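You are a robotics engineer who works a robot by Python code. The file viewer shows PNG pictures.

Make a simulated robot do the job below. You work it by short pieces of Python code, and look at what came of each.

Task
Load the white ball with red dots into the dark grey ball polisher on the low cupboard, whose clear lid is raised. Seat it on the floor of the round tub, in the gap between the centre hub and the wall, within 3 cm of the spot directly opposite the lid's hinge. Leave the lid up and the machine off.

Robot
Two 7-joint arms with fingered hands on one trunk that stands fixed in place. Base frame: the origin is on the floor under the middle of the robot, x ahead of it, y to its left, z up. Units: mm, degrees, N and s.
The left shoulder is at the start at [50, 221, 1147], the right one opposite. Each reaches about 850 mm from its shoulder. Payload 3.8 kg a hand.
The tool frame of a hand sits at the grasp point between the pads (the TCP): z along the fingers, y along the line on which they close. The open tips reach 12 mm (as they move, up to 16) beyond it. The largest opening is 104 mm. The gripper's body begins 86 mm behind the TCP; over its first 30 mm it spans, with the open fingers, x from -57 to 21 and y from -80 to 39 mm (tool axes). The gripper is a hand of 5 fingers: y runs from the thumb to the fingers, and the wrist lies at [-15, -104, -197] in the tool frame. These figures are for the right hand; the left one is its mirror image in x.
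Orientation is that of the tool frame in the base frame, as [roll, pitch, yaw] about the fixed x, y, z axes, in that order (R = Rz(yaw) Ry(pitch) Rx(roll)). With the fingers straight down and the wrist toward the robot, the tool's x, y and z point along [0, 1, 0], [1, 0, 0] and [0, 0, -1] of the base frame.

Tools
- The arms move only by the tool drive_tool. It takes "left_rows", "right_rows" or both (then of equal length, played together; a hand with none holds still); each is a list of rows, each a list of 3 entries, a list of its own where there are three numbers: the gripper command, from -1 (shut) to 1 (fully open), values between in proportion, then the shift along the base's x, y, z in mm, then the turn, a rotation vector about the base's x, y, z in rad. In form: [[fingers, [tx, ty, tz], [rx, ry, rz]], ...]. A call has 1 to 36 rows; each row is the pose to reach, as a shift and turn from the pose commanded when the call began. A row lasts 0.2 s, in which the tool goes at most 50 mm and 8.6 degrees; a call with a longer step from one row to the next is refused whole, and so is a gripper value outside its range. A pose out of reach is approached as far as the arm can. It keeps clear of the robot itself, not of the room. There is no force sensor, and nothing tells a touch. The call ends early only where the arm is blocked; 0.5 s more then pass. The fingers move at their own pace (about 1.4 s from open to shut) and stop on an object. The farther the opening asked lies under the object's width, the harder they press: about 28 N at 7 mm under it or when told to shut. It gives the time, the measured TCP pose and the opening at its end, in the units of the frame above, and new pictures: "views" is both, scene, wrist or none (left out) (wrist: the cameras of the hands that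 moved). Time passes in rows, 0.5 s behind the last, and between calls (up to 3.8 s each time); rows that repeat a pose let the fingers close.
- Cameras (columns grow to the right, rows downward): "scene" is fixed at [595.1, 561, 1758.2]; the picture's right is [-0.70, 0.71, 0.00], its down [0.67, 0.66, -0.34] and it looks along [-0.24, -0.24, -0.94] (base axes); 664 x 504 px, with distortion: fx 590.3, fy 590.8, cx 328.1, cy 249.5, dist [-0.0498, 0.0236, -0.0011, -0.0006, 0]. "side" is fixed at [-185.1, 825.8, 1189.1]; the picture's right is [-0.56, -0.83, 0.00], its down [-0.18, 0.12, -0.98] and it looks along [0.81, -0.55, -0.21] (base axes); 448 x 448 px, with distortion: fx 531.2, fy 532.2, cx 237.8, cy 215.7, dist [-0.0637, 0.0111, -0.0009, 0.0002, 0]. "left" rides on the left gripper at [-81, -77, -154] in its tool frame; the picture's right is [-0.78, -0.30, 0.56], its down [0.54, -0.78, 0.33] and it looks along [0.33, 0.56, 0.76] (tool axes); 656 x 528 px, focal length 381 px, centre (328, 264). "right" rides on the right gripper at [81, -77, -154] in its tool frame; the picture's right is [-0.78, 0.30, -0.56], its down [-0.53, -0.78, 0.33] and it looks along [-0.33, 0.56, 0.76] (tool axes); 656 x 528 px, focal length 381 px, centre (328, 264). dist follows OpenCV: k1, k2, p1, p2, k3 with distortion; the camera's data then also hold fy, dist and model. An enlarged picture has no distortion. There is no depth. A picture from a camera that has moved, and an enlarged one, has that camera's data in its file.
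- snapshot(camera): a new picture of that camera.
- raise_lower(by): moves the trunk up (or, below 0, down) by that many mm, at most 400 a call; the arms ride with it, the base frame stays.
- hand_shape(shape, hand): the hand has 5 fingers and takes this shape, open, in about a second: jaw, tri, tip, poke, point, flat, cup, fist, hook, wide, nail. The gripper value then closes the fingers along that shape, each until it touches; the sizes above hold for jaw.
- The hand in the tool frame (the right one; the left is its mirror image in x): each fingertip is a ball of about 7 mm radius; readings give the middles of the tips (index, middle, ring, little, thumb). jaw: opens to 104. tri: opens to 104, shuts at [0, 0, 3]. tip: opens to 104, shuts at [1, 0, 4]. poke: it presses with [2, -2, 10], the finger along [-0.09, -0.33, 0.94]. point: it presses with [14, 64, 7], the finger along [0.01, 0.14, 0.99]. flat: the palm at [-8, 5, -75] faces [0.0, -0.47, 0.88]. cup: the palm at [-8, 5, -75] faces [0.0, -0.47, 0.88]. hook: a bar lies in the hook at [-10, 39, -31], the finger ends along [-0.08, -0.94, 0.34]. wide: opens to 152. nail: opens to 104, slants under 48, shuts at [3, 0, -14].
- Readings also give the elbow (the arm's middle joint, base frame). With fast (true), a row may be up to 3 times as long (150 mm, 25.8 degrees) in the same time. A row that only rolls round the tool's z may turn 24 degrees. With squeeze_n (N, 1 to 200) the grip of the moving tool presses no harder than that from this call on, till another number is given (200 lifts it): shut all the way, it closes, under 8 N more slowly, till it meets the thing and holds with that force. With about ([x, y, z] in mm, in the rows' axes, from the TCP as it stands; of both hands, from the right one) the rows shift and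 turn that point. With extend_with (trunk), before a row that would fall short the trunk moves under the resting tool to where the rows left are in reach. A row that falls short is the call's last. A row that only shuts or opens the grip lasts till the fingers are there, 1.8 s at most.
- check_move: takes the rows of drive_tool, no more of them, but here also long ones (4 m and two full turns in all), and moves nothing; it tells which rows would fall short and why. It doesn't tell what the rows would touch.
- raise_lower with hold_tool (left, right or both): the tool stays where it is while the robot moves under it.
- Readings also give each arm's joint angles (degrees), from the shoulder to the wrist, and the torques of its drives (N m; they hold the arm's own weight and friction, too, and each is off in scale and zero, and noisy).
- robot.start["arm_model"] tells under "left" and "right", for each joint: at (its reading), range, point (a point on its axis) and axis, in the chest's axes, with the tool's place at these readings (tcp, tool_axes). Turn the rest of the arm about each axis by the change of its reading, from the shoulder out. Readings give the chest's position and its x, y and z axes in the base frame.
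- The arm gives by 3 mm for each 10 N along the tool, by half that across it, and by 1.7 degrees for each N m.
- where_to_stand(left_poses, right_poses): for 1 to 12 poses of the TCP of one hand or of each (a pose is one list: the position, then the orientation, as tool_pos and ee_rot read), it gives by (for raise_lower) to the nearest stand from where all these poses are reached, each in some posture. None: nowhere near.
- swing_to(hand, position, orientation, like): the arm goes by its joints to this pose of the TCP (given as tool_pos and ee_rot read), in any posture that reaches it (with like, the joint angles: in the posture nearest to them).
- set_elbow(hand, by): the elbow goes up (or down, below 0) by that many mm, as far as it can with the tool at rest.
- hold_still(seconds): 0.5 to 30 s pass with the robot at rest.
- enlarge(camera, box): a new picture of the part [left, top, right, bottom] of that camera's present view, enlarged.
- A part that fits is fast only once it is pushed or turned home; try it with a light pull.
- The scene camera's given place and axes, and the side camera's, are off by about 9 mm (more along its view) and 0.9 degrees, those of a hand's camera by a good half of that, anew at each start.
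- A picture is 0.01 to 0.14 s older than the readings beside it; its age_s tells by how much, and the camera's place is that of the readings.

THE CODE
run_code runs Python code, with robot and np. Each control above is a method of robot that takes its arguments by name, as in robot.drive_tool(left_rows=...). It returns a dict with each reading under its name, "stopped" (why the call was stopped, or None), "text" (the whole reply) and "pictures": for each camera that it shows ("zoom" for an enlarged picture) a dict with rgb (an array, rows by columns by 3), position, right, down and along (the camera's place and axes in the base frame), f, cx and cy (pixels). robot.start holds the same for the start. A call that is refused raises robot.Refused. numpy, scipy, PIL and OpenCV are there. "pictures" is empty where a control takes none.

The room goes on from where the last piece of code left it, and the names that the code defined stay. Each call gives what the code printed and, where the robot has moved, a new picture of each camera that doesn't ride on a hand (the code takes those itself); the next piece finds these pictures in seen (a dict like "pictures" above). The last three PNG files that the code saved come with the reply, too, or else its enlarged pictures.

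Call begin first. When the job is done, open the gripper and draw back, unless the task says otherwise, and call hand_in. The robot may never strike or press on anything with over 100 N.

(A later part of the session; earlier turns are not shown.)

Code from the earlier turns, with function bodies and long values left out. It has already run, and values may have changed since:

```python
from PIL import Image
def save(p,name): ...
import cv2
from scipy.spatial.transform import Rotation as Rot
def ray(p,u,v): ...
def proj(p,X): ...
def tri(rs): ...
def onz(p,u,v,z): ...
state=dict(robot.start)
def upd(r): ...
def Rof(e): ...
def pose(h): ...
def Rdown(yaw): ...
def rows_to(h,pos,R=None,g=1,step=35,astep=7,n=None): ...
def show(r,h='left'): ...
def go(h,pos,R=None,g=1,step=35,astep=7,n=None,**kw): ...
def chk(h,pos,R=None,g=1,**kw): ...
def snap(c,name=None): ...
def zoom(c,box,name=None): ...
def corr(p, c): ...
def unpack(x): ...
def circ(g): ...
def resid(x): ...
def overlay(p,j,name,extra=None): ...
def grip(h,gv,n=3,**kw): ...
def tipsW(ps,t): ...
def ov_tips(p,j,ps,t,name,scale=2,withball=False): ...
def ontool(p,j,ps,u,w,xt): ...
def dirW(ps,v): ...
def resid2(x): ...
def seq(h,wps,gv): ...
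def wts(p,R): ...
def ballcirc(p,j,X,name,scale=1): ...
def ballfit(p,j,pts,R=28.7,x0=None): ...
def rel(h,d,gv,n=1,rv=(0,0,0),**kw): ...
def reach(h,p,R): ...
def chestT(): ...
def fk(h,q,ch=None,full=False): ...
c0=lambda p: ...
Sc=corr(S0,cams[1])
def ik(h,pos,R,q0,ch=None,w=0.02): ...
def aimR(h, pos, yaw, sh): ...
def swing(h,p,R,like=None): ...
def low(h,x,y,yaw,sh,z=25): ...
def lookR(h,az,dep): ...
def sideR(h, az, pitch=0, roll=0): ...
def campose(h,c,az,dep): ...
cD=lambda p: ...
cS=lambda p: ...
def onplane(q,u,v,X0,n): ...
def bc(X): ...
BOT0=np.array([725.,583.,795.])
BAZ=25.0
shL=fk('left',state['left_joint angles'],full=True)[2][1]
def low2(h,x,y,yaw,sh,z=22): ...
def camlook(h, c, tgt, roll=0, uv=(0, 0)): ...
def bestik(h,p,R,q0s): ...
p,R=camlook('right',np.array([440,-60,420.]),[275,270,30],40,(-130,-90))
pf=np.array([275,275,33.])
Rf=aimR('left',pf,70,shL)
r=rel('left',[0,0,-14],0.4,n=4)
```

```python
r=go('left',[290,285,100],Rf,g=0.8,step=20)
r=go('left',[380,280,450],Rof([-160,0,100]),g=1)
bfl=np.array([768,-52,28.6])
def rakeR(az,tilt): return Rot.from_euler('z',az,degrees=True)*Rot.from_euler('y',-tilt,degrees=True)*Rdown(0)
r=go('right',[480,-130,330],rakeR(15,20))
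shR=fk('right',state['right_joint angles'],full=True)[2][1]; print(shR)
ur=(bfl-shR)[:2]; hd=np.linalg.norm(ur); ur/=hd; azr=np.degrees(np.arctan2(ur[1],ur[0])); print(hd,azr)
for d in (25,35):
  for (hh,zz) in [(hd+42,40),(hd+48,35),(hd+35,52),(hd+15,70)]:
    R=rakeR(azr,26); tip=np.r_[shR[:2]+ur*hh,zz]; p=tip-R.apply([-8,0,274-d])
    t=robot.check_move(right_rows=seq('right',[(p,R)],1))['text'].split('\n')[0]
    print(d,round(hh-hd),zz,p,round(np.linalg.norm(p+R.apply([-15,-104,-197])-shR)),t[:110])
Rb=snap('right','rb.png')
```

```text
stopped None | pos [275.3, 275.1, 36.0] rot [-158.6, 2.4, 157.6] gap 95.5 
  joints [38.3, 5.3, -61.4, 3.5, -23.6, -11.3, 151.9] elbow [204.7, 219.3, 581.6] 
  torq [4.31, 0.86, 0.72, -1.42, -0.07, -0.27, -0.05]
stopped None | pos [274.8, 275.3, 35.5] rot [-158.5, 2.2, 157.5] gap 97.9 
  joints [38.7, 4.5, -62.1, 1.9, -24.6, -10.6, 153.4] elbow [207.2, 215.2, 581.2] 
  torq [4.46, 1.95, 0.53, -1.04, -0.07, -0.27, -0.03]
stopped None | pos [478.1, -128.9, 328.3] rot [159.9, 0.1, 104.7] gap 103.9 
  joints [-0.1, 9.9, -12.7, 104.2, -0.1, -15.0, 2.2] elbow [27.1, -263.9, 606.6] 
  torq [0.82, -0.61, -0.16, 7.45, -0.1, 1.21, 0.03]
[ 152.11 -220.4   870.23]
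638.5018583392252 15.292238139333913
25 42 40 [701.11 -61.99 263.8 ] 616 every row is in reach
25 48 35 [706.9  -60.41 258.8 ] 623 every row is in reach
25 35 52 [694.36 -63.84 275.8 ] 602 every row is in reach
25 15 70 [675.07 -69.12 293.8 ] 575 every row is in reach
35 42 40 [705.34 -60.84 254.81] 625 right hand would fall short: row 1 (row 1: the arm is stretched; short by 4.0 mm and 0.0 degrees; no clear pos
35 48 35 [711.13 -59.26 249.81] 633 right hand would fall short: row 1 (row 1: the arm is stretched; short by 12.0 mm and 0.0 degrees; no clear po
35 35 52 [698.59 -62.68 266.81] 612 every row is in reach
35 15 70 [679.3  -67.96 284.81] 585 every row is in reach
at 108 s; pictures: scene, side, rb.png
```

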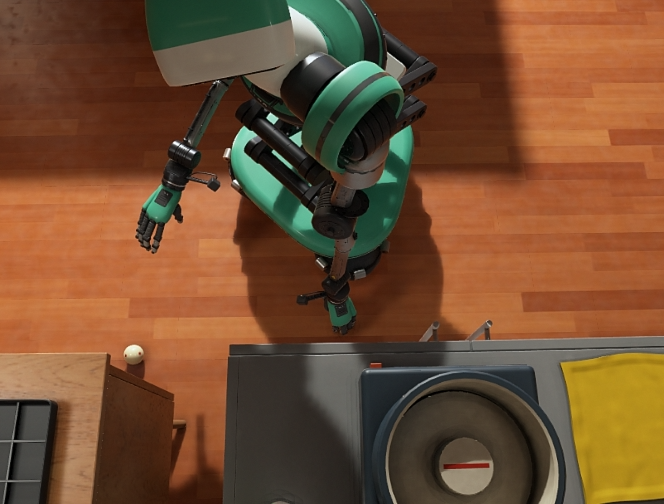

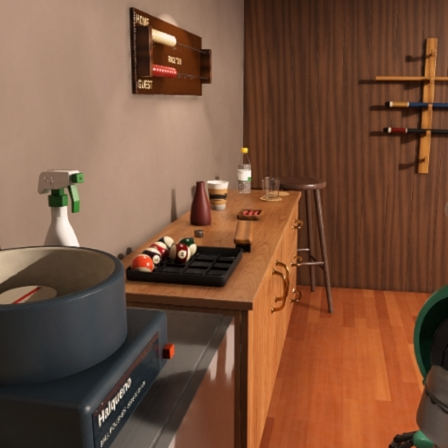

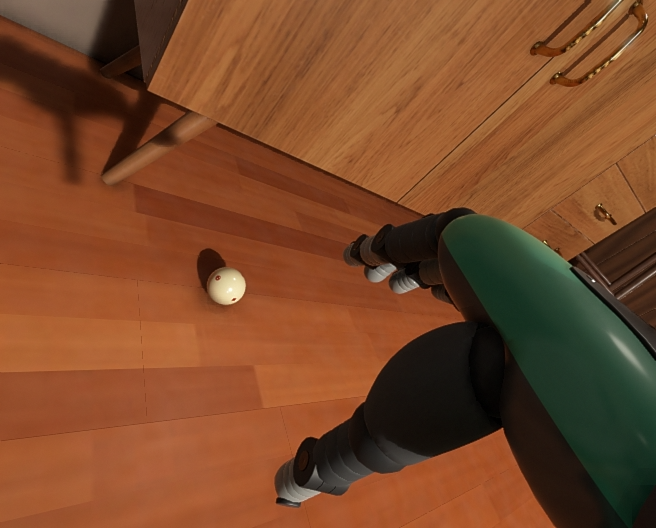

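```python
print('ball via right cam',onz(Rb,226,286,28.6))
r=upd(robot.raise_lower(by=110)); show(r); show(r,'right'); print(r['chest position'],r['chest axes'])
```

```text
ball via right cam [763.16 -63.3   28.6 ]
stopped None | pos [399.2, 276.2, 223.5] rot [-163.3, 14.0, 156.5] gap 97.3 
  joints [35.3, 8.6, -53.4, 11.3, -23.0, -14.1, 143.2] elbow [198.2, 242.1, 741.5] 
  torq [9.7, 2.19, 0.89, 1.44, -0.14, -0.06, 0.0]
stopped None | pos [478.5, -126.8, 437.6] rot [160.1, 0.0, 104.8] gap 103.9 
  joints [0.0, 9.6, -15.1, 89.2, 0.9, -12.6, 4.1] elbow [36.0, -262.8, 731.1] 
  torq [3.39, 0.71, 0.57, 7.12, -0.11, 1.14, 0.09]
[59.5, 1.0, 1025.4] [[0.9516, -0.0001, -0.3074], [-0.0001, 1.0, -0.0006], [0.3074, 0.0006, 0.9516]]
at 112 s; pictures: scene, side
```

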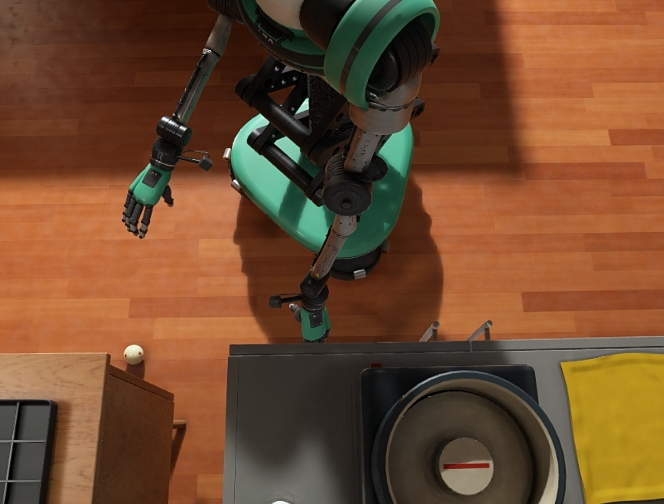

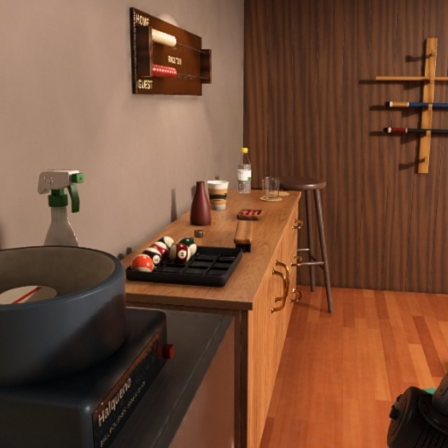

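```python
p=np.array([360,260,330.]); R=Rof([-165,0,110]); q,e1,e2=ik('left',p,R,np.array([0,15,-8,70,-10,-35,40.])); print(q,e1,e2)
r=swing('left',p,R,q)
r=go('left',[380,260,620],Rof([-175,0,100]),g=1)
Rb_=sideR('left',BAZ,0); pb=BOT0+[0,0,115]
print(wts(pb,Rb_))
shL=fk('left',state['left_joint angles'],full=True)[2][1]; print(shL)
for p in (pb,pb-Rb_.apply([0,0,130]),pb-Rb_.apply([0,0,250])):
    q,e1,e2=ik('left',p,Rb_,np.array([30,20,0,80,0,0,60.])); print(p,q,round(e1,1),round(e2,1),fk('left',q,full=True)[2][[3,5]].ravel())
```

```text
[  0.1   14.32  -9.86  80.35  -3.42 -41.97  37.81] 0.0018439593427925956 0.0007512891933338264
stopped None | pos [361.6, 260.1, 329.9] rot [-164.9, 0.1, 109.7] gap 97.3 
  joints [0.2, 14.6, -9.9, 80.3, -2.8, -41.9, 37.3] elbow [37.9, 288.4, 734.1] 
  torq [3.59, 3.25, 1.79, 6.87, -0.42, 0.52, 0.09]
stopped None | pos [379.1, 260.5, 619.0] rot [-175.3, -0.2, 100.1] gap 97.3 
  joints [-16.0, 27.3, 2.5, 139.3, 8.5, -73.7, 29.9] elbow [-25.2, 354.9, 783.1] 
  torq [2.68, 3.52, 2.82, 7.29, -0.65, 0.66, 0.1]
solution.py:74: UserWarning: Gimbal lock detected. Setting third angle to zero since it is not possible to uniquely determine all angles.
by: -100.0
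[  97.07  222.5  1014.68]
[725. 583. 910.] [ 88.48 -17.53  81.17  70.99  -1.41  10.03  20.04] 0.0 0.0 [369.59 162.36 923.77 590.42 404.93 894.96]
[607.18 528.06 910.  ] [ 38.84 -10.09  28.75 107.75 -65.81 -39.25 127.14] 0.0 0.0 [225.17 185.28 753.23 472.56 350.01 894.97]
[498.42 477.35 910.  ] [ 18.51 -20.    23.3  133.19 -62.3  -40.76 122.29] 0.0 0.0 [127.42 133.55 736.62 363.81 299.3  894.97]
at 120 s; pictures: scene, side
```

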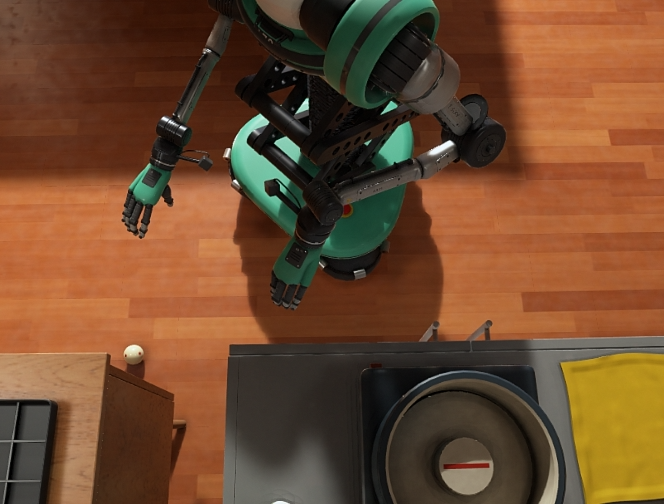

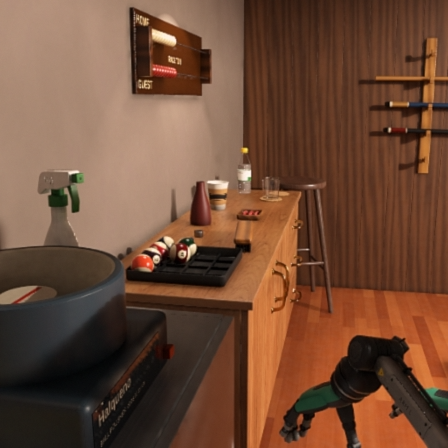

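```python
import warnings; warnings.filterwarnings('ignore')
print('polisher base right edge',[onz(Sc,u,v,880) for u,v in [(361,372),(361,440),(361,500)]])
r=go('left',[400,270,800],Rof([-175,0,100]),g=1)
r=upd(robot.raise_lower(by=60)); show(r); print(r['chest position'])
Rb_=sideR('left',BAZ,0); zb=Rb_.apply([0,0,1])
print(robot.check_move(left_rows=seq('left',[([480,320,1020],sideR('left',BAZ,40)),([580,420,1020],Rb_),(pb-zb*85+[0,0,110],Rb_),(pb-zb*85,Rb_),(pb,Rb_)],1))['text'])
```

```text
polisher base right edge [array([465.93, 512.17, 880.  ]), array([536.66, 578.12, 880.  ]), array([595.27, 632.85, 880.  ])]
stopped None | pos [385.5, 262.8, 662.3] rot [-175.0, 0.2, 100.2] gap 97.3 
  joints [-11.7, 28.4, 5.3, 143.9, 13.3, -82.6, 29.4] elbow [-6.8, 363.6, 773.3] 
  torq [3.56, 5.05, 2.82, 7.09, -0.47, 0.63, 0.04]
stopped None | pos [384.8, 262.5, 719.7] rot [-174.9, -0.1, 100.3] gap 97.3 
  joints [-11.0, 22.9, 3.2, 138.0, 10.6, -83.2, 24.2] elbow [-5.3, 335.2, 831.4] 
  torq [4.61, 4.51, 3.09, 7.85, -0.36, 0.77, -0.01]
[34.5, 0.2, 1094.6]
left hand would fall short: row 1, 2 (row 1: joint 4 at its end (1 is at the shoulder); short by 267.0 mm and 96.0 degrees; another posture of the arm reaches the last pose; with extend_with the robot looks for a place from which the rows are in reach)
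left fingertips at the last pose, as now bent (base frame): [[704.0, 636.0, 918.0], [703.0, 638.0, 901.0], [699.0, 637.0, 884.0], [683.0, 626.0, 869.0], [751.0, 529.0, 912.0]]
at 124 s; pictures: scene, side
```

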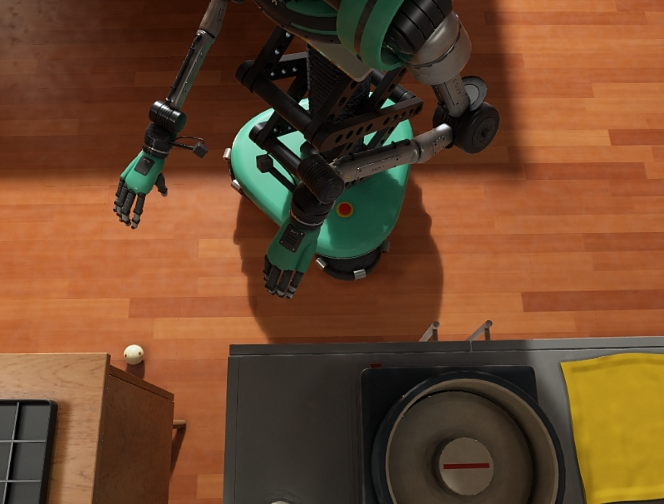

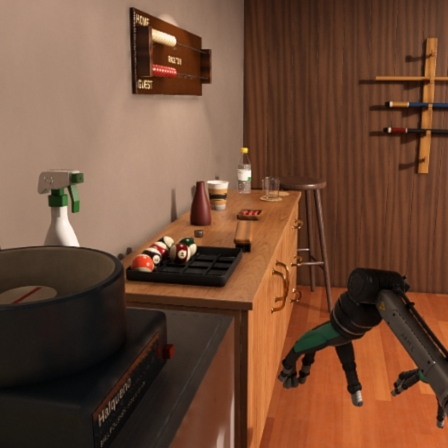

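```python
_go=go
def go(h,pos,R=None,g=1,tol=8,pre=True,**kw):
    if pre:
        k={a:kw[a] for a in ('step','astep','n') if a in kw}
        t=robot.check_move(**{h+'_rows':rows_to(h,pos,R,g,**k)})['text'].split('\n')[0]
        if 'every row' not in t: raise RuntimeError(t)
    r=_go(h,pos,R,g,**kw)
    e=np.linalg.norm(pose(h)[0]-np.array(pos))
    if r['stopped'] or e>tol: raise RuntimeError(f'missed by {e:.1f} {r["stopped"]}')
    return r
r=go('left',[500,170,790],Rof([175,0,95]))
r=go('left',[540,190,960],Rof([160,15,100]))
r=go('left',[570,330,1020],sideR('left',BAZ-10,30))
```

```text
stopped None | pos [499.3, 170.7, 794.0] rot [175.3, 0.0, 95.3] gap 97.3 
  joints [17.8, 16.7, -15.7, 127.8, 0.4, -90.0, 26.3] elbow [123.7, 295.9, 808.5] 
  torq [9.56, 1.13, 2.73, 7.17, -0.49, 0.92, 0.0]
stopped None | pos [541.4, 190.8, 959.1] rot [159.4, 15.2, 99.4] gap 97.3 
  joints [31.8, 11.9, -4.8, 134.2, 6.0, -93.9, 29.5] elbow [194.9, 278.9, 826.4] 
  torq [11.8, 2.03, 1.79, 5.63, -0.51, 1.2, 0.01]
stopped None | pos [569.1, 329.2, 1018.6] rot [-179.4, 59.6, -164.6] gap 97.3 
  joints [41.5, 9.4, -11.1, 121.6, -45.3, -106.0, 105.4] elbow [234.9, 264.3, 847.7] 
  torq [13.69, 1.29, 1.22, 5.34, -0.89, 1.01, -0.14]
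at 134 s; pictures: scene, side
```

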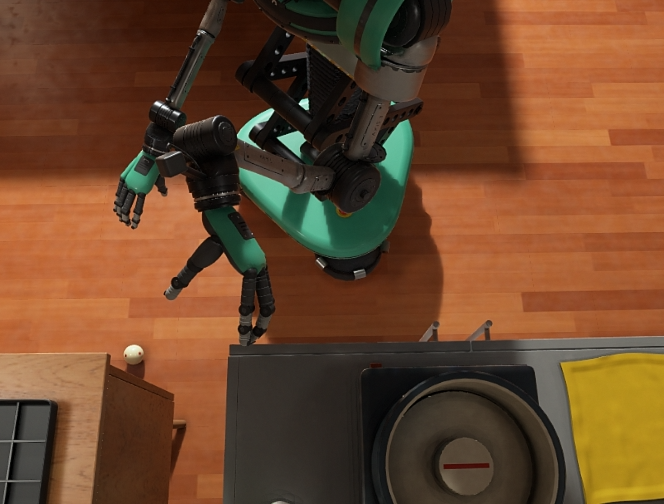

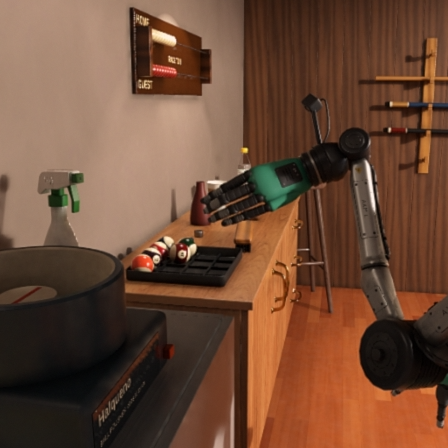

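```python
r=go('left',[600,440,1000],Rb_)
r=go('left',pb-zb*90+[0,0,70],Rb_,step=25)
print(r['left_fingertips'])
B3=snap('left','b3.png')
```

```text
stopped None | pos [600.8, 440.2, 1000.1] rot [14.2, 89.9, 39.1] gap 97.3 
  joints [29.2, 18.3, -4.5, 109.2, -58.3, -76.5, 145.6] elbow [179.7, 307.9, 827.8] 
  torq [13.76, 4.21, 2.75, 6.85, -1.36, 0.68, -0.19]
stopped None | pos [643.4, 543.3, 980.9] rot [-8.8, 89.9, 16.6] gap 97.3 
  joints [35.1, 25.3, 1.7, 91.1, -52.4, -64.0, 152.5] elbow [198.6, 348.3, 854.0] 
  torq [15.6, 7.12, 2.99, 7.06, -1.45, 0.57, -0.21]
[[-5.5, 57.6, 4.3], [11.2, 58.6, 4.0], [27.6, 59.8, -0.3], [43.2, 56.9, -18.9], [1.0, -59.5, 1.7]]
at 140 s; pictures: scene, side, b3.png
```

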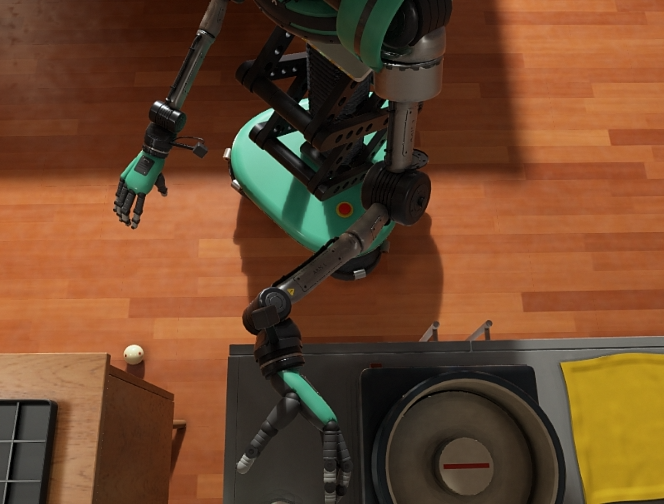

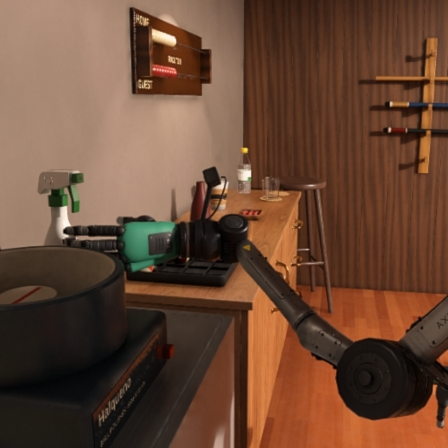

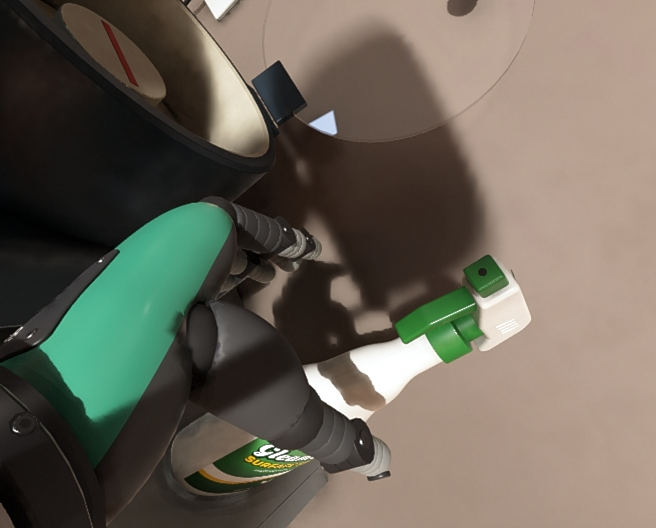

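```python
# bottle frame: x toward nozzle, y = z cross x, z up; origin at the bottom centre
t_=np.linspace(0,2*np.pi,36)
def ring(a,b,h): return np.stack([a*np.cos(t_),b*np.sin(t_),h+0*t_],1)
def seg(a,b,n=10): return np.linspace(a,b,n)
BW=np.vstack([ring(52,29,4),ring(52,29,110),ring(15,15,200),ring(18,18,208),ring(18,18,226),
   seg([42,0,274.5],[-24,0,270]),seg([50,13,273],[-28,13,268]),seg([50,-13,273],[-28,-13,268]),[[60,0,261.5],[42,0,202]]])
RB0=Rot.from_euler('z',BAZ+180,degrees=True)
def ovb(q,o,R,name,sc=1):
    im=q['rgb'].copy()
    for u,w in proj(q,o+R.apply(BW)): cv2.circle(im,(int(round(u)),int(round(w))),1,(255,0,255),-1)
    Image.fromarray(im).save(name)
ovb(c0(B3),BOT0,RB0,'o1.png')
r=upd(robot.set_elbow(hand='left',by=50)); show(r)
r=go('left',pb-zb*90,Rb_,step=20)
B4=snap('left'); ovb(c0(B4),BOT0,RB0,'o2.png')
```

```text
stopped None | pos [644.0, 543.5, 979.0] rot [-8.8, 89.9, 16.6] gap 97.3 
  joints [38.4, 44.1, -17.4, 90.9, -37.8, -76.3, 165.5] elbow [188.4, 417.9, 904.7] 
  torq [14.2, 9.53, 6.0, 5.15, -1.55, 0.44, -0.13]
stopped None | pos [643.0, 546.7, 911.6] rot [154.6, 89.9, 179.3] gap 97.3 
  joints [31.3, 31.7, -7.2, 84.9, -52.0, -65.8, 168.0] elbow [182.0, 370.3, 858.4] 
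  torq [14.33, 8.53, 4.01, 6.73, -1.63, 0.26, -0.02]
at 146 s; pictures: scene, side, o1.png, o2.png
```

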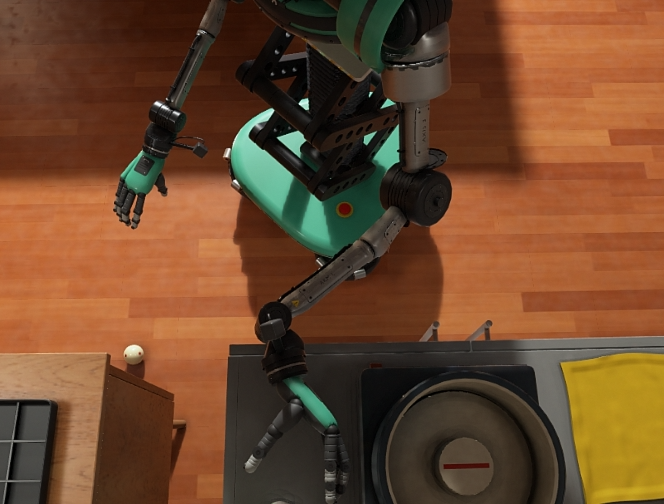

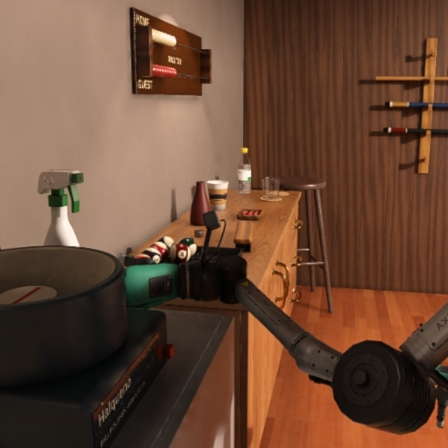

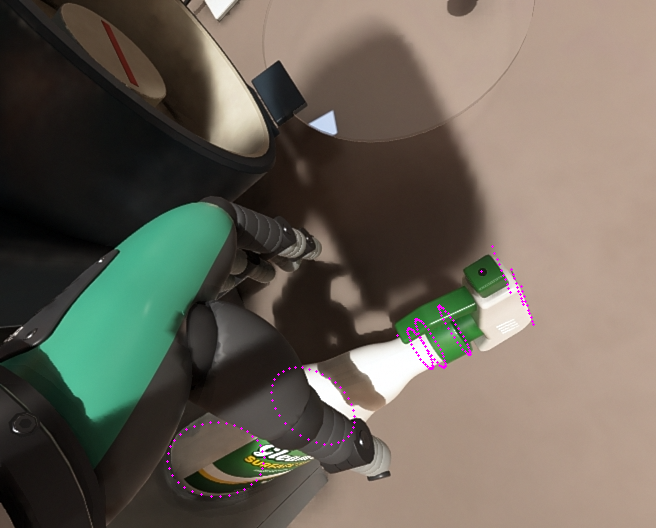

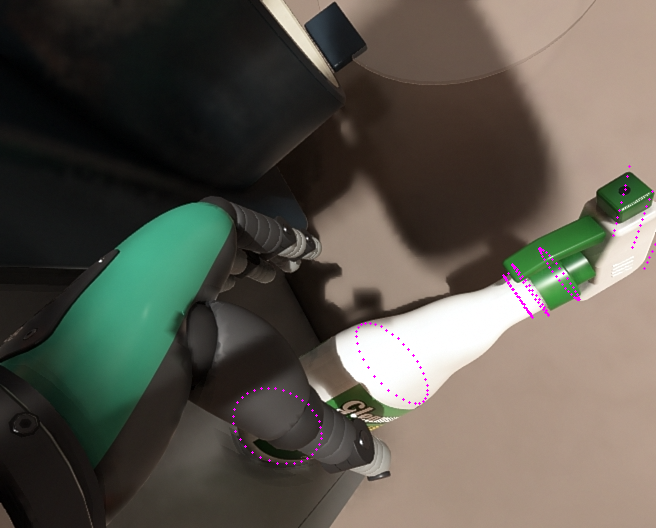

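```python
pb=BOT0+[0,0,112]
r=go('left',pb-zb*40,Rb_,step=15)
r=go('left',pb,Rb_,step=12)
B5=snap('left'); ovb(c0(B5),BOT0,RB0,'o2.png')
print(pose('left')[1].inv().apply(BOT0+[0,0,112]-pose('left')[0]))
zoom('scene',[220,420,380,504],'zs.png');
```

```text
stopped None | pos [690.0, 564.9, 907.0] rot [121.9, 89.9, 147.2] gap 97.3 
  joints [42.8, 29.2, -10.3, 68.2, -55.8, -60.4, 172.4] elbow [222.4, 362.1, 881.1] 
  torq [17.09, 7.87, 3.52, 7.33, -1.58, 0.16, -0.07]
stopped None | pos [722.7, 582.7, 905.1] rot [64.1, 89.9, 88.8] gap 97.3 
  joints [53.2, 13.7, 13.7, 52.1, -83.7, -42.7, 172.8] elbow [276.7, 299.2, 892.6] 
  torq [18.73, 6.34, -0.4, 8.85, -1.17, 0.14, -0.16]
[-1.9  -0.69  2.22]
at 152 s; pictures: scene, side, o2.png, zs.png
```

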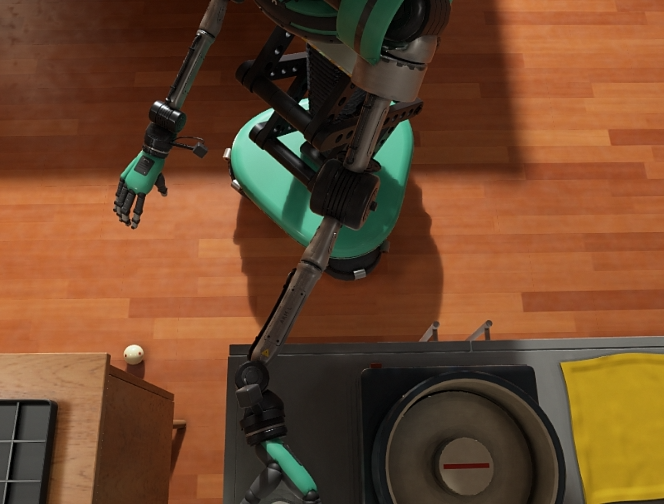

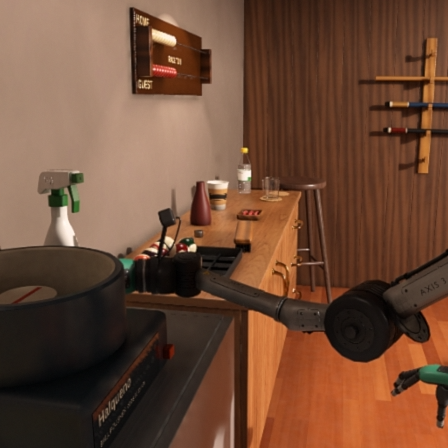

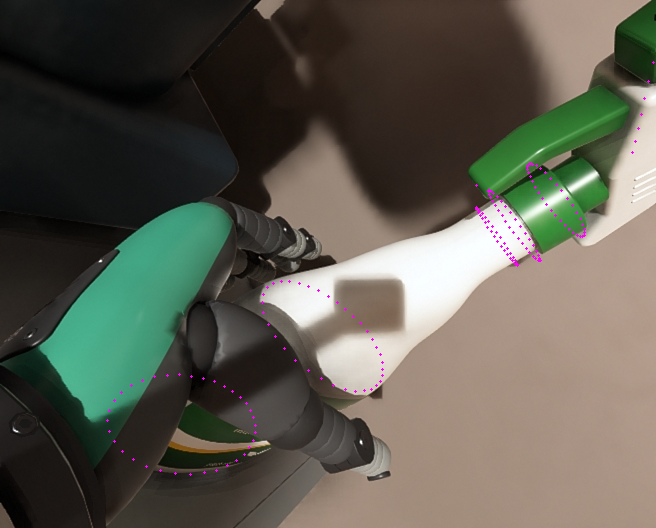

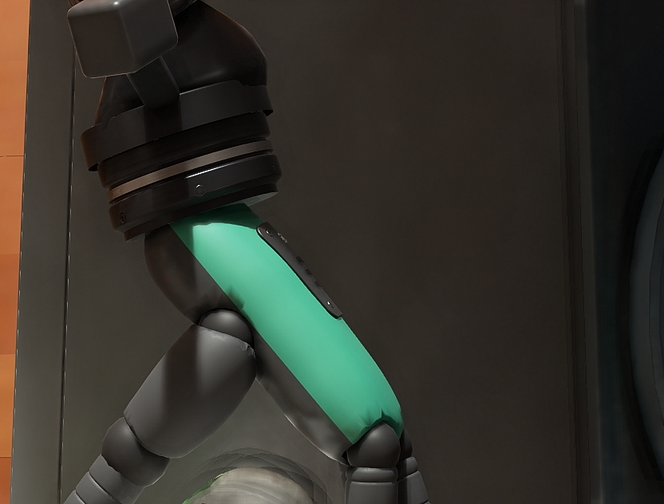

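```python
r=rel('left',zb*4+[0,0,3],1,n=1)
grip('left',0.35,n=2,squeeze_n=6)
r=grip('left',-1,n=4,squeeze_n=6); show(r)
B6=snap('left'); ovb(c0(B6),BOT0,RB0,'o2.png')
ZB6=zoom('side',[15,160,115,260]); ovb(cD(ZB6),BOT0,RB0,'o1.png')
```

```text
stopped None | pos [726.4, 585.7, 908.5] rot [104.8, 89.9, 129.6] gap 97.3 
  joints [55.3, 10.8, 19.8, 50.9, -90.2, -39.8, 172.6] elbow [283.8, 288.6, 897.1] 
  torq [19.85, 5.2, -0.92, 9.11, -1.38, 0.35, -0.15]
grip 0.35 gap 71.1 [[-5.5, 41.9, 3.8], [11.0, 42.2, 4.1], [26.6, 42.6, -0.3], [42.9, 44.1, -13.2], [0.4, -43.3, 3.6]] None
grip -1 gap 49.1 [[-7.0, 28.6, 4.1], [10.8, 31.2, 3.9], [27.6, 30.3, 0.9], [42.4, 29.7, -12.7], [0.1, -35.9, 3.4]] None
stopped None | pos [726.3, 585.1, 909.5] rot [64.1, 89.9, 88.9] gap 49.1 
  joints [55.3, 10.9, 19.7, 50.9, -90.2, -39.8, 172.6] elbow [284.4, 287.2, 898.2] 
  torq [19.68, 4.85, -1.47, 8.29, -1.16, 0.45, -0.05]
at 158 s; pictures: scene, side, o2.png, o1.png
```

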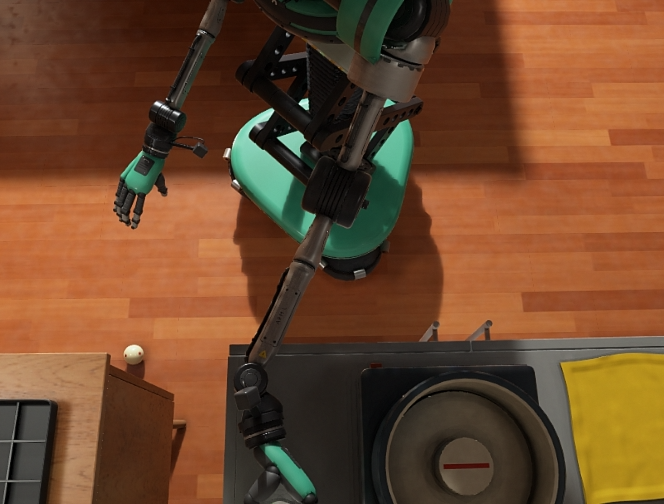

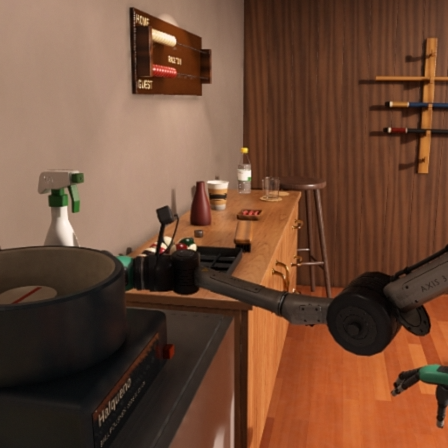

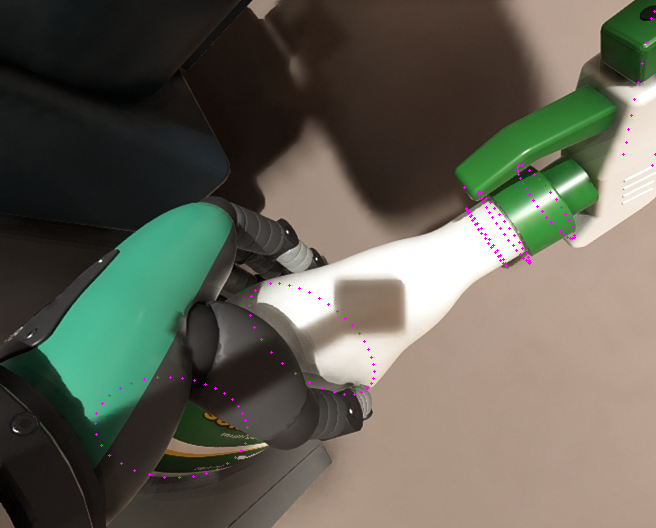

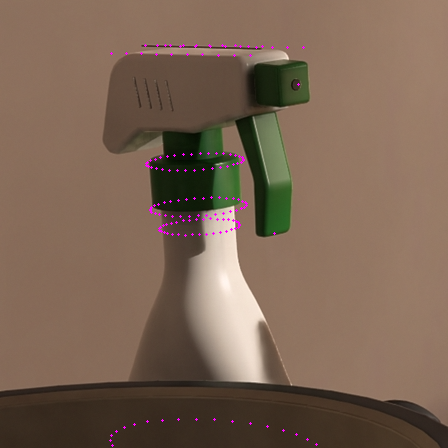

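```python
grip('left',-1,n=3,squeeze_n=14)
r=grip('left',-1,n=3,squeeze_n=200); show(r)
B7=snap('left'); Pgrasp=pose('left'); tq0=np.array(r['left_joint torques'])
r=rel('left',[0,0,14],-1,n=4); print(r['left_fingertips'])
B8=snap('left')
Image.fromarray(np.hstack([B7['rgb'],B8['rgb']])).save('o2.png')
ZB7=zoom('side',[15,150,115,250]); ovb(cD(ZB7),BOT0+pose('left')[0]-Pgrasp[0],RB0,'o1.png')
```

```text
grip -1 gap 46.6 [[-6.3, 28.0, 3.7], [10.7, 29.9, 3.6], [27.9, 30.2, -0.3], [42.4, 29.7, -12.7], [0.0, -35.0, 3.6]] None
grip -1 gap 41.0 [[-6.2, 26.5, 2.9], [10.7, 29.4, 4.2], [27.4, 29.4, 0.4], [42.7, 28.2, -13.0], [0.0, -35.0, 3.6]] None
stopped None | pos [726.0, 585.1, 909.6] rot [97.9, 89.7, 122.7] gap 41.0 
  joints [55.2, 10.9, 19.6, 50.9, -90.3, -39.8, 172.7] elbow [281.7, 285.8, 897.5] 
  torq [18.64, 4.4, -1.12, 8.69, -0.94, 0.5, 0.04]
stopped None | pos [726.5, 585.0, 924.2] rot [50.3, 89.9, 75.1] gap 38.4 
  joints [55.2, 10.0, 20.9, 54.3, -88.0, -39.4, 168.1] elbow [284.1, 285.3, 895.9] 
  torq [25.3, 7.37, -1.62, 13.27, -2.29, 0.72, 0.33]
[[-6.5, 26.0, 4.3], [12.0, 29.1, 4.3], [28.1, 29.1, -1.0], [43.0, 28.1, -12.2], [0.9, -34.3, 3.2]]
at 162 s; pictures: scene, side, o2.png, o1.png
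```

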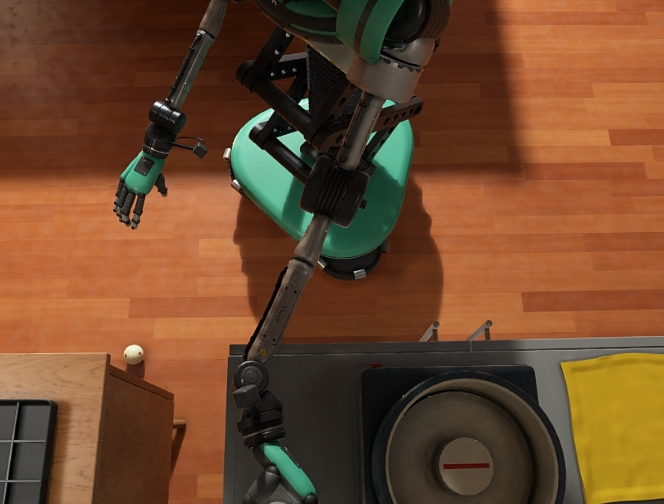

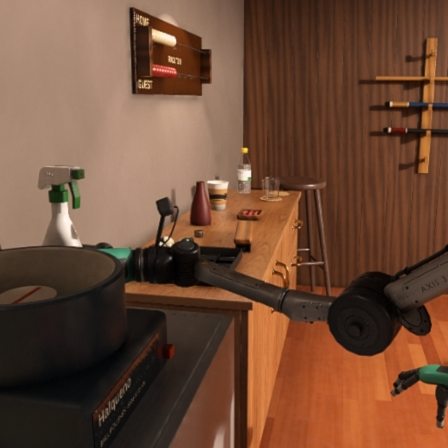

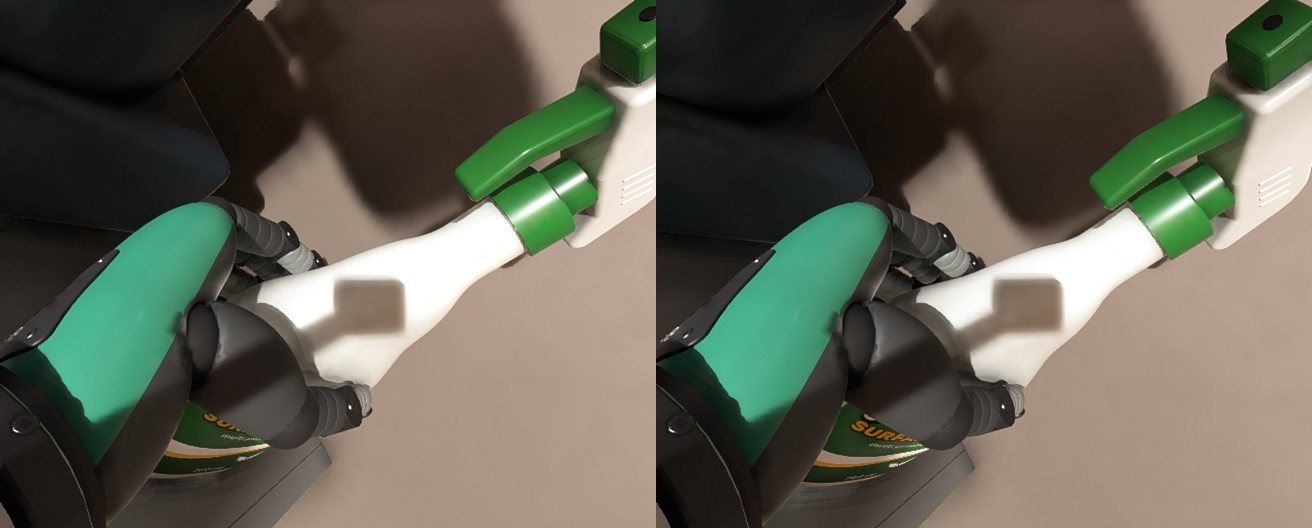

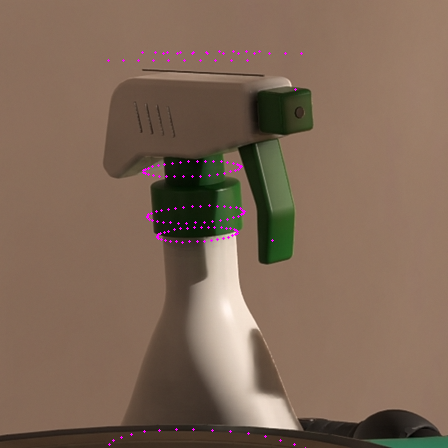

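```python
r=rel('left',[0,0,6],-1,n=2)
Ba=zoom('left',[430,0,656,260])
r=upd(robot.hold_still(seconds=8)); show(r); print(r['left_fingertips'])
Bb=zoom('left',[430,0,656,260])
def green(p):
    im=p['rgb'].astype(int); m=(im[...,1]>im[...,0]+25)&(im[...,1]>im[...,2]+15); ys,xs=np.nonzero(m); return xs.mean(),ys.mean(),len(xs)
print(green(Ba),green(Bb))
Image.fromarray(np.hstack([Ba['rgb'],Bb['rgb']])).save('o2.png')
```

```text
stopped None | pos [726.5, 584.6, 929.7] rot [50.3, 89.9, 75.1] gap 38.4 
  joints [55.3, 9.6, 21.2, 55.3, -87.3, -39.4, 166.5] elbow [284.7, 281.0, 895.0] 
  torq [25.49, 7.54, -1.66, 13.21, -2.23, 0.8, 0.28]
stopped None | pos [726.4, 584.5, 929.5] rot [50.3, 89.9, 75.1] gap 38.0 
  joints [55.3, 9.6, 21.2, 55.3, -87.3, -39.4, 166.5] elbow [284.7, 281.0, 895.0] 
  torq [25.62, 8.04, -1.85, 13.12, -2.37, 0.81, 0.29]
[[-6.5, 26.0, 4.3], [12.0, 29.1, 4.3], [28.1, 29.1, -1.0], [43.0, 28.1, -12.2], [0.7, -33.6, 2.0]]
(np.float64(416.0423006349155), np.float64(280.33070814997643), 61583) (np.float64(409.53898458748864), np.float64(281.57884341406555), 61768)
at 171 s; pictures: scene, side, o2.png
```

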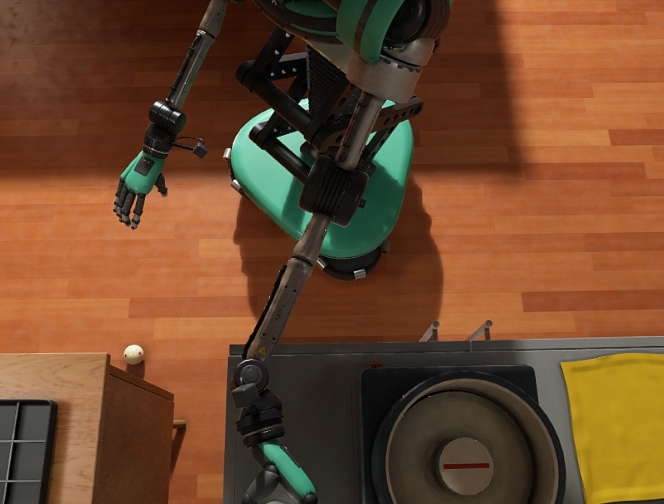

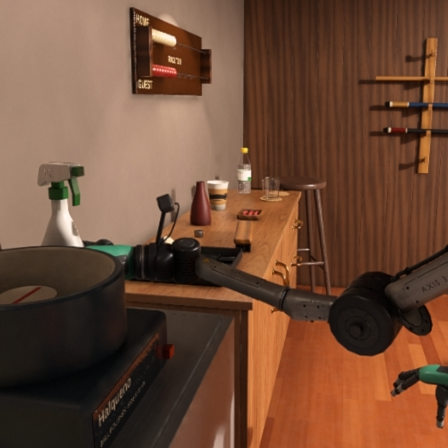

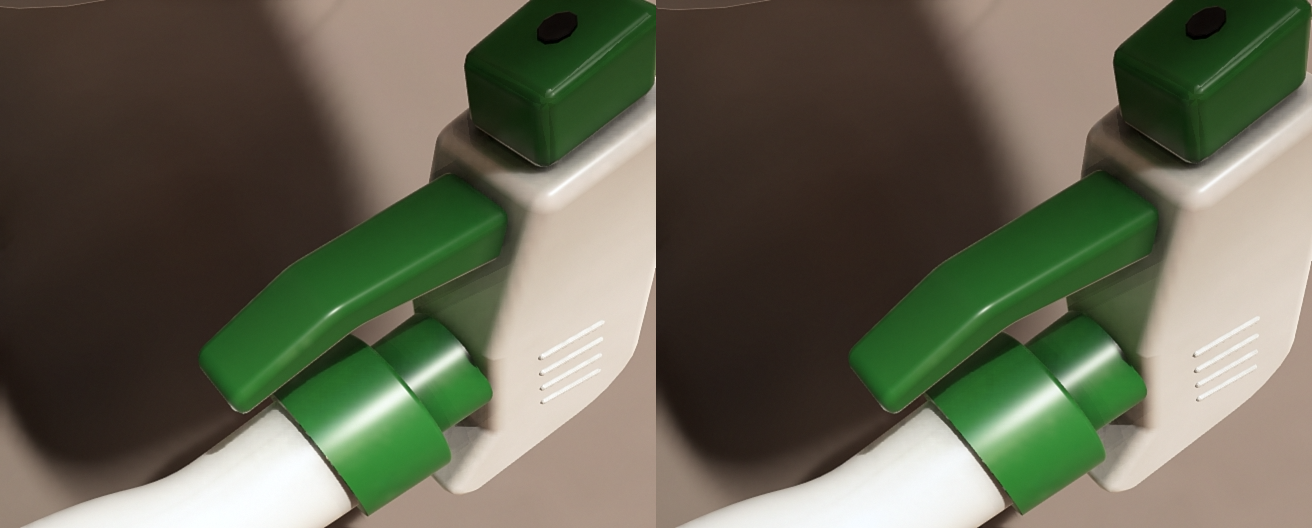

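```python
def shift(a,b,box):
    A=cv2.cvtColor(a['rgb'],cv2.COLOR_RGB2GRAY).astype(np.float32); B=cv2.cvtColor(b['rgb'],cv2.COLOR_RGB2GRAY).astype(np.float32)
    l,t,rr,bb=box; m=25; res=cv2.matchTemplate(B[max(0,t-m):bb+m,max(0,l-m):rr+m],A[t:bb,l:rr],cv2.TM_CCOEFF_NORMED); _,mx,_,loc=cv2.minMaxLoc(res)
    return loc[0]-min(m,l),loc[1]-min(m,t),round(mx,2)
Za=zoom('side',[25,150,100,225]); La=zoom('left',[150,390,290,490])
r=upd(robot.hold_still(seconds=20)); show(r); print(r['left_fingertips'])
Bc=zoom('left',[430,0,656,260]); Zb=zoom('side',[25,150,100,225]); Lb=zoom('left',[150,390,290,490])
print(green(Bb),green(Bc)); print(green(Za),green(Zb),Za['f'])
Image.fromarray(np.hstack([La['rgb'],Lb['rgb']])).save('o2.png')
print(shift(La,Lb,(200,150,420,330)),La['f'])
```

```text
stopped None | pos [726.5, 584.5, 929.5] rot [50.3, 89.9, 75.1] gap 37.7 
  joints [55.3, 9.6, 21.2, 55.3, -87.3, -39.4, 166.5] elbow [284.7, 281.0, 895.0] 
  torq [25.67, 7.79, -1.69, 13.18, -2.32, 0.77, 0.32]
[[-5.2, 25.6, 4.7], [12.0, 29.1, 4.3], [28.1, 29.1, -1.0], [42.5, 26.9, -12.5], [0.7, -33.6, 2.0]]
(np.float64(409.53898458748864), np.float64(281.57884341406555), 61768) (np.float64(400.50597024994096), np.float64(283.6524943501872), 59294)
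(np.float64(264.0944645006017), np.float64(265.3666265543522), 4986) (np.float64(258.76941362916006), np.float64(265.9611727416799), 5048) 3100.2
(-1, 1, 0.97) 1784.5
at 191 s; pictures: scene, side, o2.png
```

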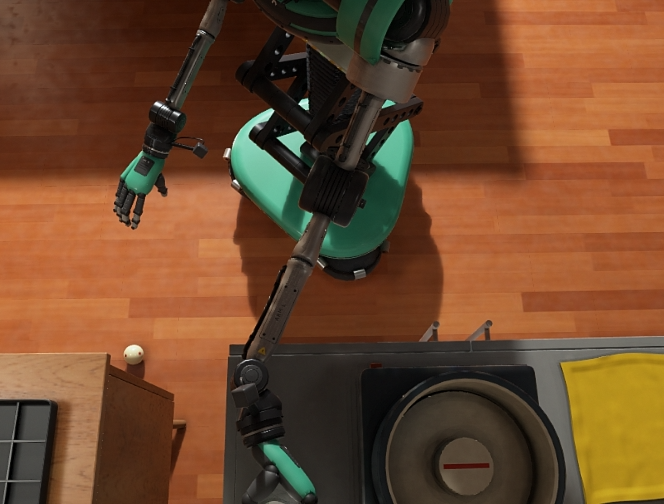

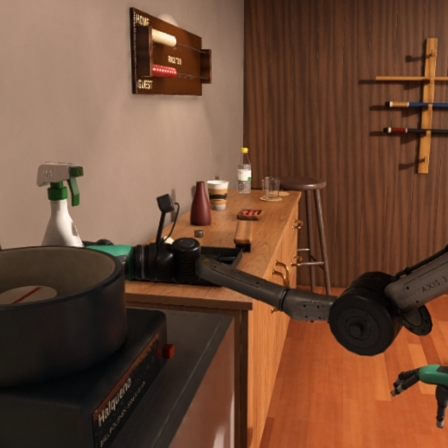

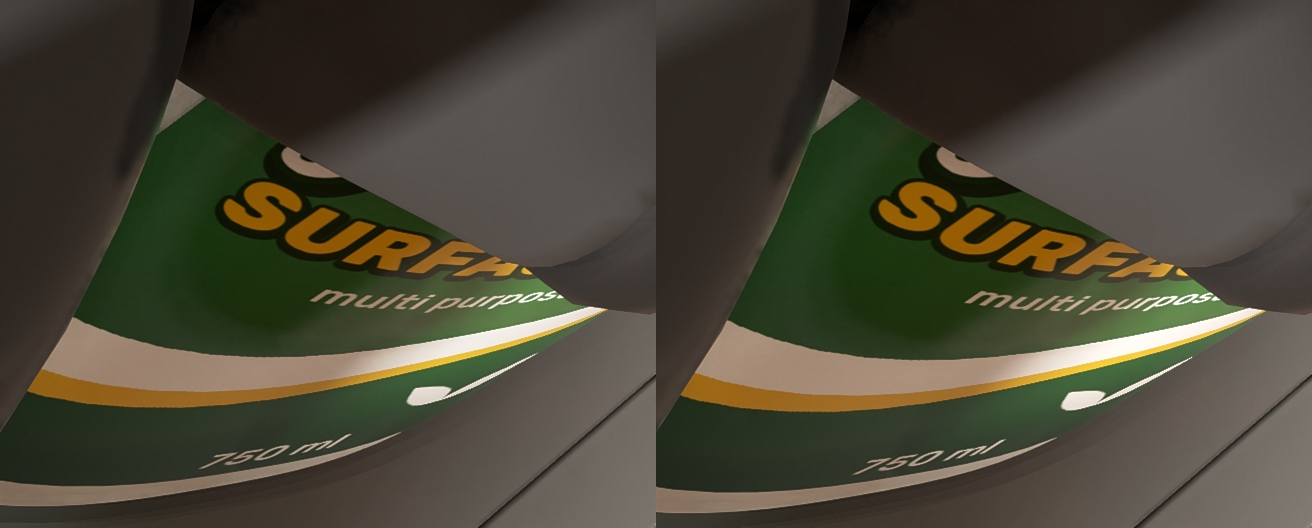

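```python
Plift=pose('left')
def handover(bot,az,el,d=30,hl=110):
    Rr=Rot.from_euler('z',az,degrees=True)*Rot.from_euler('y',-(90+el),degrees=True)*Rdown(0)
    xr,yr,zr=Rr.as_matrix().T
    Rl=Rot.from_matrix(np.stack([-zr,-yr,-xr],1))
    return (np.array(bot)+zr*d+xr*8,Rr),(np.array(bot)+zr*hl,Rl)
print(np.linalg.det(np.stack([-np.array([0,0,1]),-np.array([0,1,0]),-np.array([1,0,0])],1)))
for bot,az,el in [([450,-20,980],20,50),([470,0,980],35,50),([480,0,950],35,60),([500,0,980],45,45),([480,-30,1000],45,65)]:
    (pr,Rr),(pl,Rl)=handover(np.array(bot,float),az,el)
    qr=bestik('right',pr,Rr,[[20,20,-10,100,0,60,0],[20,20,-10,100,60,60,-60]]); ql=bestik('left',pl,Rl,[[30,30,-10,110,0,-30,60],[30,30,-10,110,-60,30,120]])
    print(bot,az,el,'\n R',qr[0],round(qr[1]+qr[2],1),fk('right',qr[0],full=True)[2][3],'\n L',ql[0],round(ql[1]+ql[2],1),fk('left',ql[0],full=True)[2][3])
```

```text
1.0
[450, -20, 980] 20 50 
 R [ 19.26  -4.19 -26.57  84.2   -0.22  84.77  -6.87] 0.0 [ 133.21 -184.71  801.44] 
 L [ 35.16  -5.43 -11.25 133.35  24.98 -92.13 112.83] 0.0 [211.33 189.53 830.1 ]
[470, 0, 980] 35 50 
 R [ 25.68  -4.88 -28.79  76.67   1.95  86.34   5.89] 0.0 [ 164.05 -180.18  810.46] 
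 L [ 30.4  -15.79 -11.82 137.67   3.52 -92.97 110.56] 0.0 [186.17 137.62 829.72]
[480, 0, 950] 35 60 
 R [ 35.2  -11.33 -25.38  55.32   1.16 106.24   7.6 ] 0.0 [ 206.89 -149.41  835.24] 
 L [ 22.13 -12.1  -16.3  139.19   0.73 -79.97 105.28] 0.0 [148.27 153.59 811.47]
[500, 0, 980] 45 45 
 R [ 29.83  -2.76 -29.11  73.47   3.87  82.21  16.5 ] 0.0 [ 184.1  -190.8   816.66] 
 L [ 31.31 -20.   -12.66 133.82  -7.82 -91.52 116.36] 0.0 [187.82 116.96 838.33]
[480, -30, 1000] 45 65 
 R [ 35.31  -8.11 -25.95  66.18   6.9  101.12  18.41] 0.0 [ 208.6 -165.2  832.3] 
 L [ 27.26 -20.   -30.46 138.01 -25.76 -84.05 110.35] 0.0 [166.01 108.97 832.71]
at 191 s; pictures: none, as the robot has not moved
```

```python
HB=np.array([500,10,980.]); (pr,Rr),(pl,Rl)=handover(HB,25,45); ar=Rr.apply([0,0,1])
print(pr,pl)
print(robot.check_move(left_rows=seq('left',[(pb+[0,0,80],Rb_),([620,470,1010],Rb_),([600,250,1050],sideR('left',-20,0)),(pl+[0,60,20],sideR('left',-65,0)),(pl,Rl)],-1))['text'])
ppre=pr-ar*110+[0,-40,0]
q,e1,e2=ik('right',ppre,Rr,np.array([15,0,-20,80,0,85,0.])); print(q,e1,e2)
print(robot.check_move(right_rows=seq('right',[([520,-150,650],rakeR(20,70)),(ppre,Rr),(pr,Rr)],1))['text'])
```

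```text
[ 515.84   26.22 1001.21] [ 570.49   42.87 1057.78]
every row is in reach
left fingertips at the last pose, as now bent (base frame): [[592.0, 49.0, 1043.0], [583.0, 44.0, 1029.0], [571.0, 43.0, 1017.0], [554.0, 50.0, 1008.0], [550.0, 30.0, 1082.0]]
[ 12.12   0.42 -22.64  80.73   0.02  91.65   2.39] 0.000436212295223411 0.00026097636828832096
every row is in reach
right fingertips at the last pose, as now bent (base frame): [[478.0, 15.0, 1045.0], [485.0, 0.0, 1047.0], [489.0, -17.0, 1045.0], [485.0, -36.0, 1029.0], [555.0, 44.0, 962.0]]
at 191 s; pictures: scene, side
```

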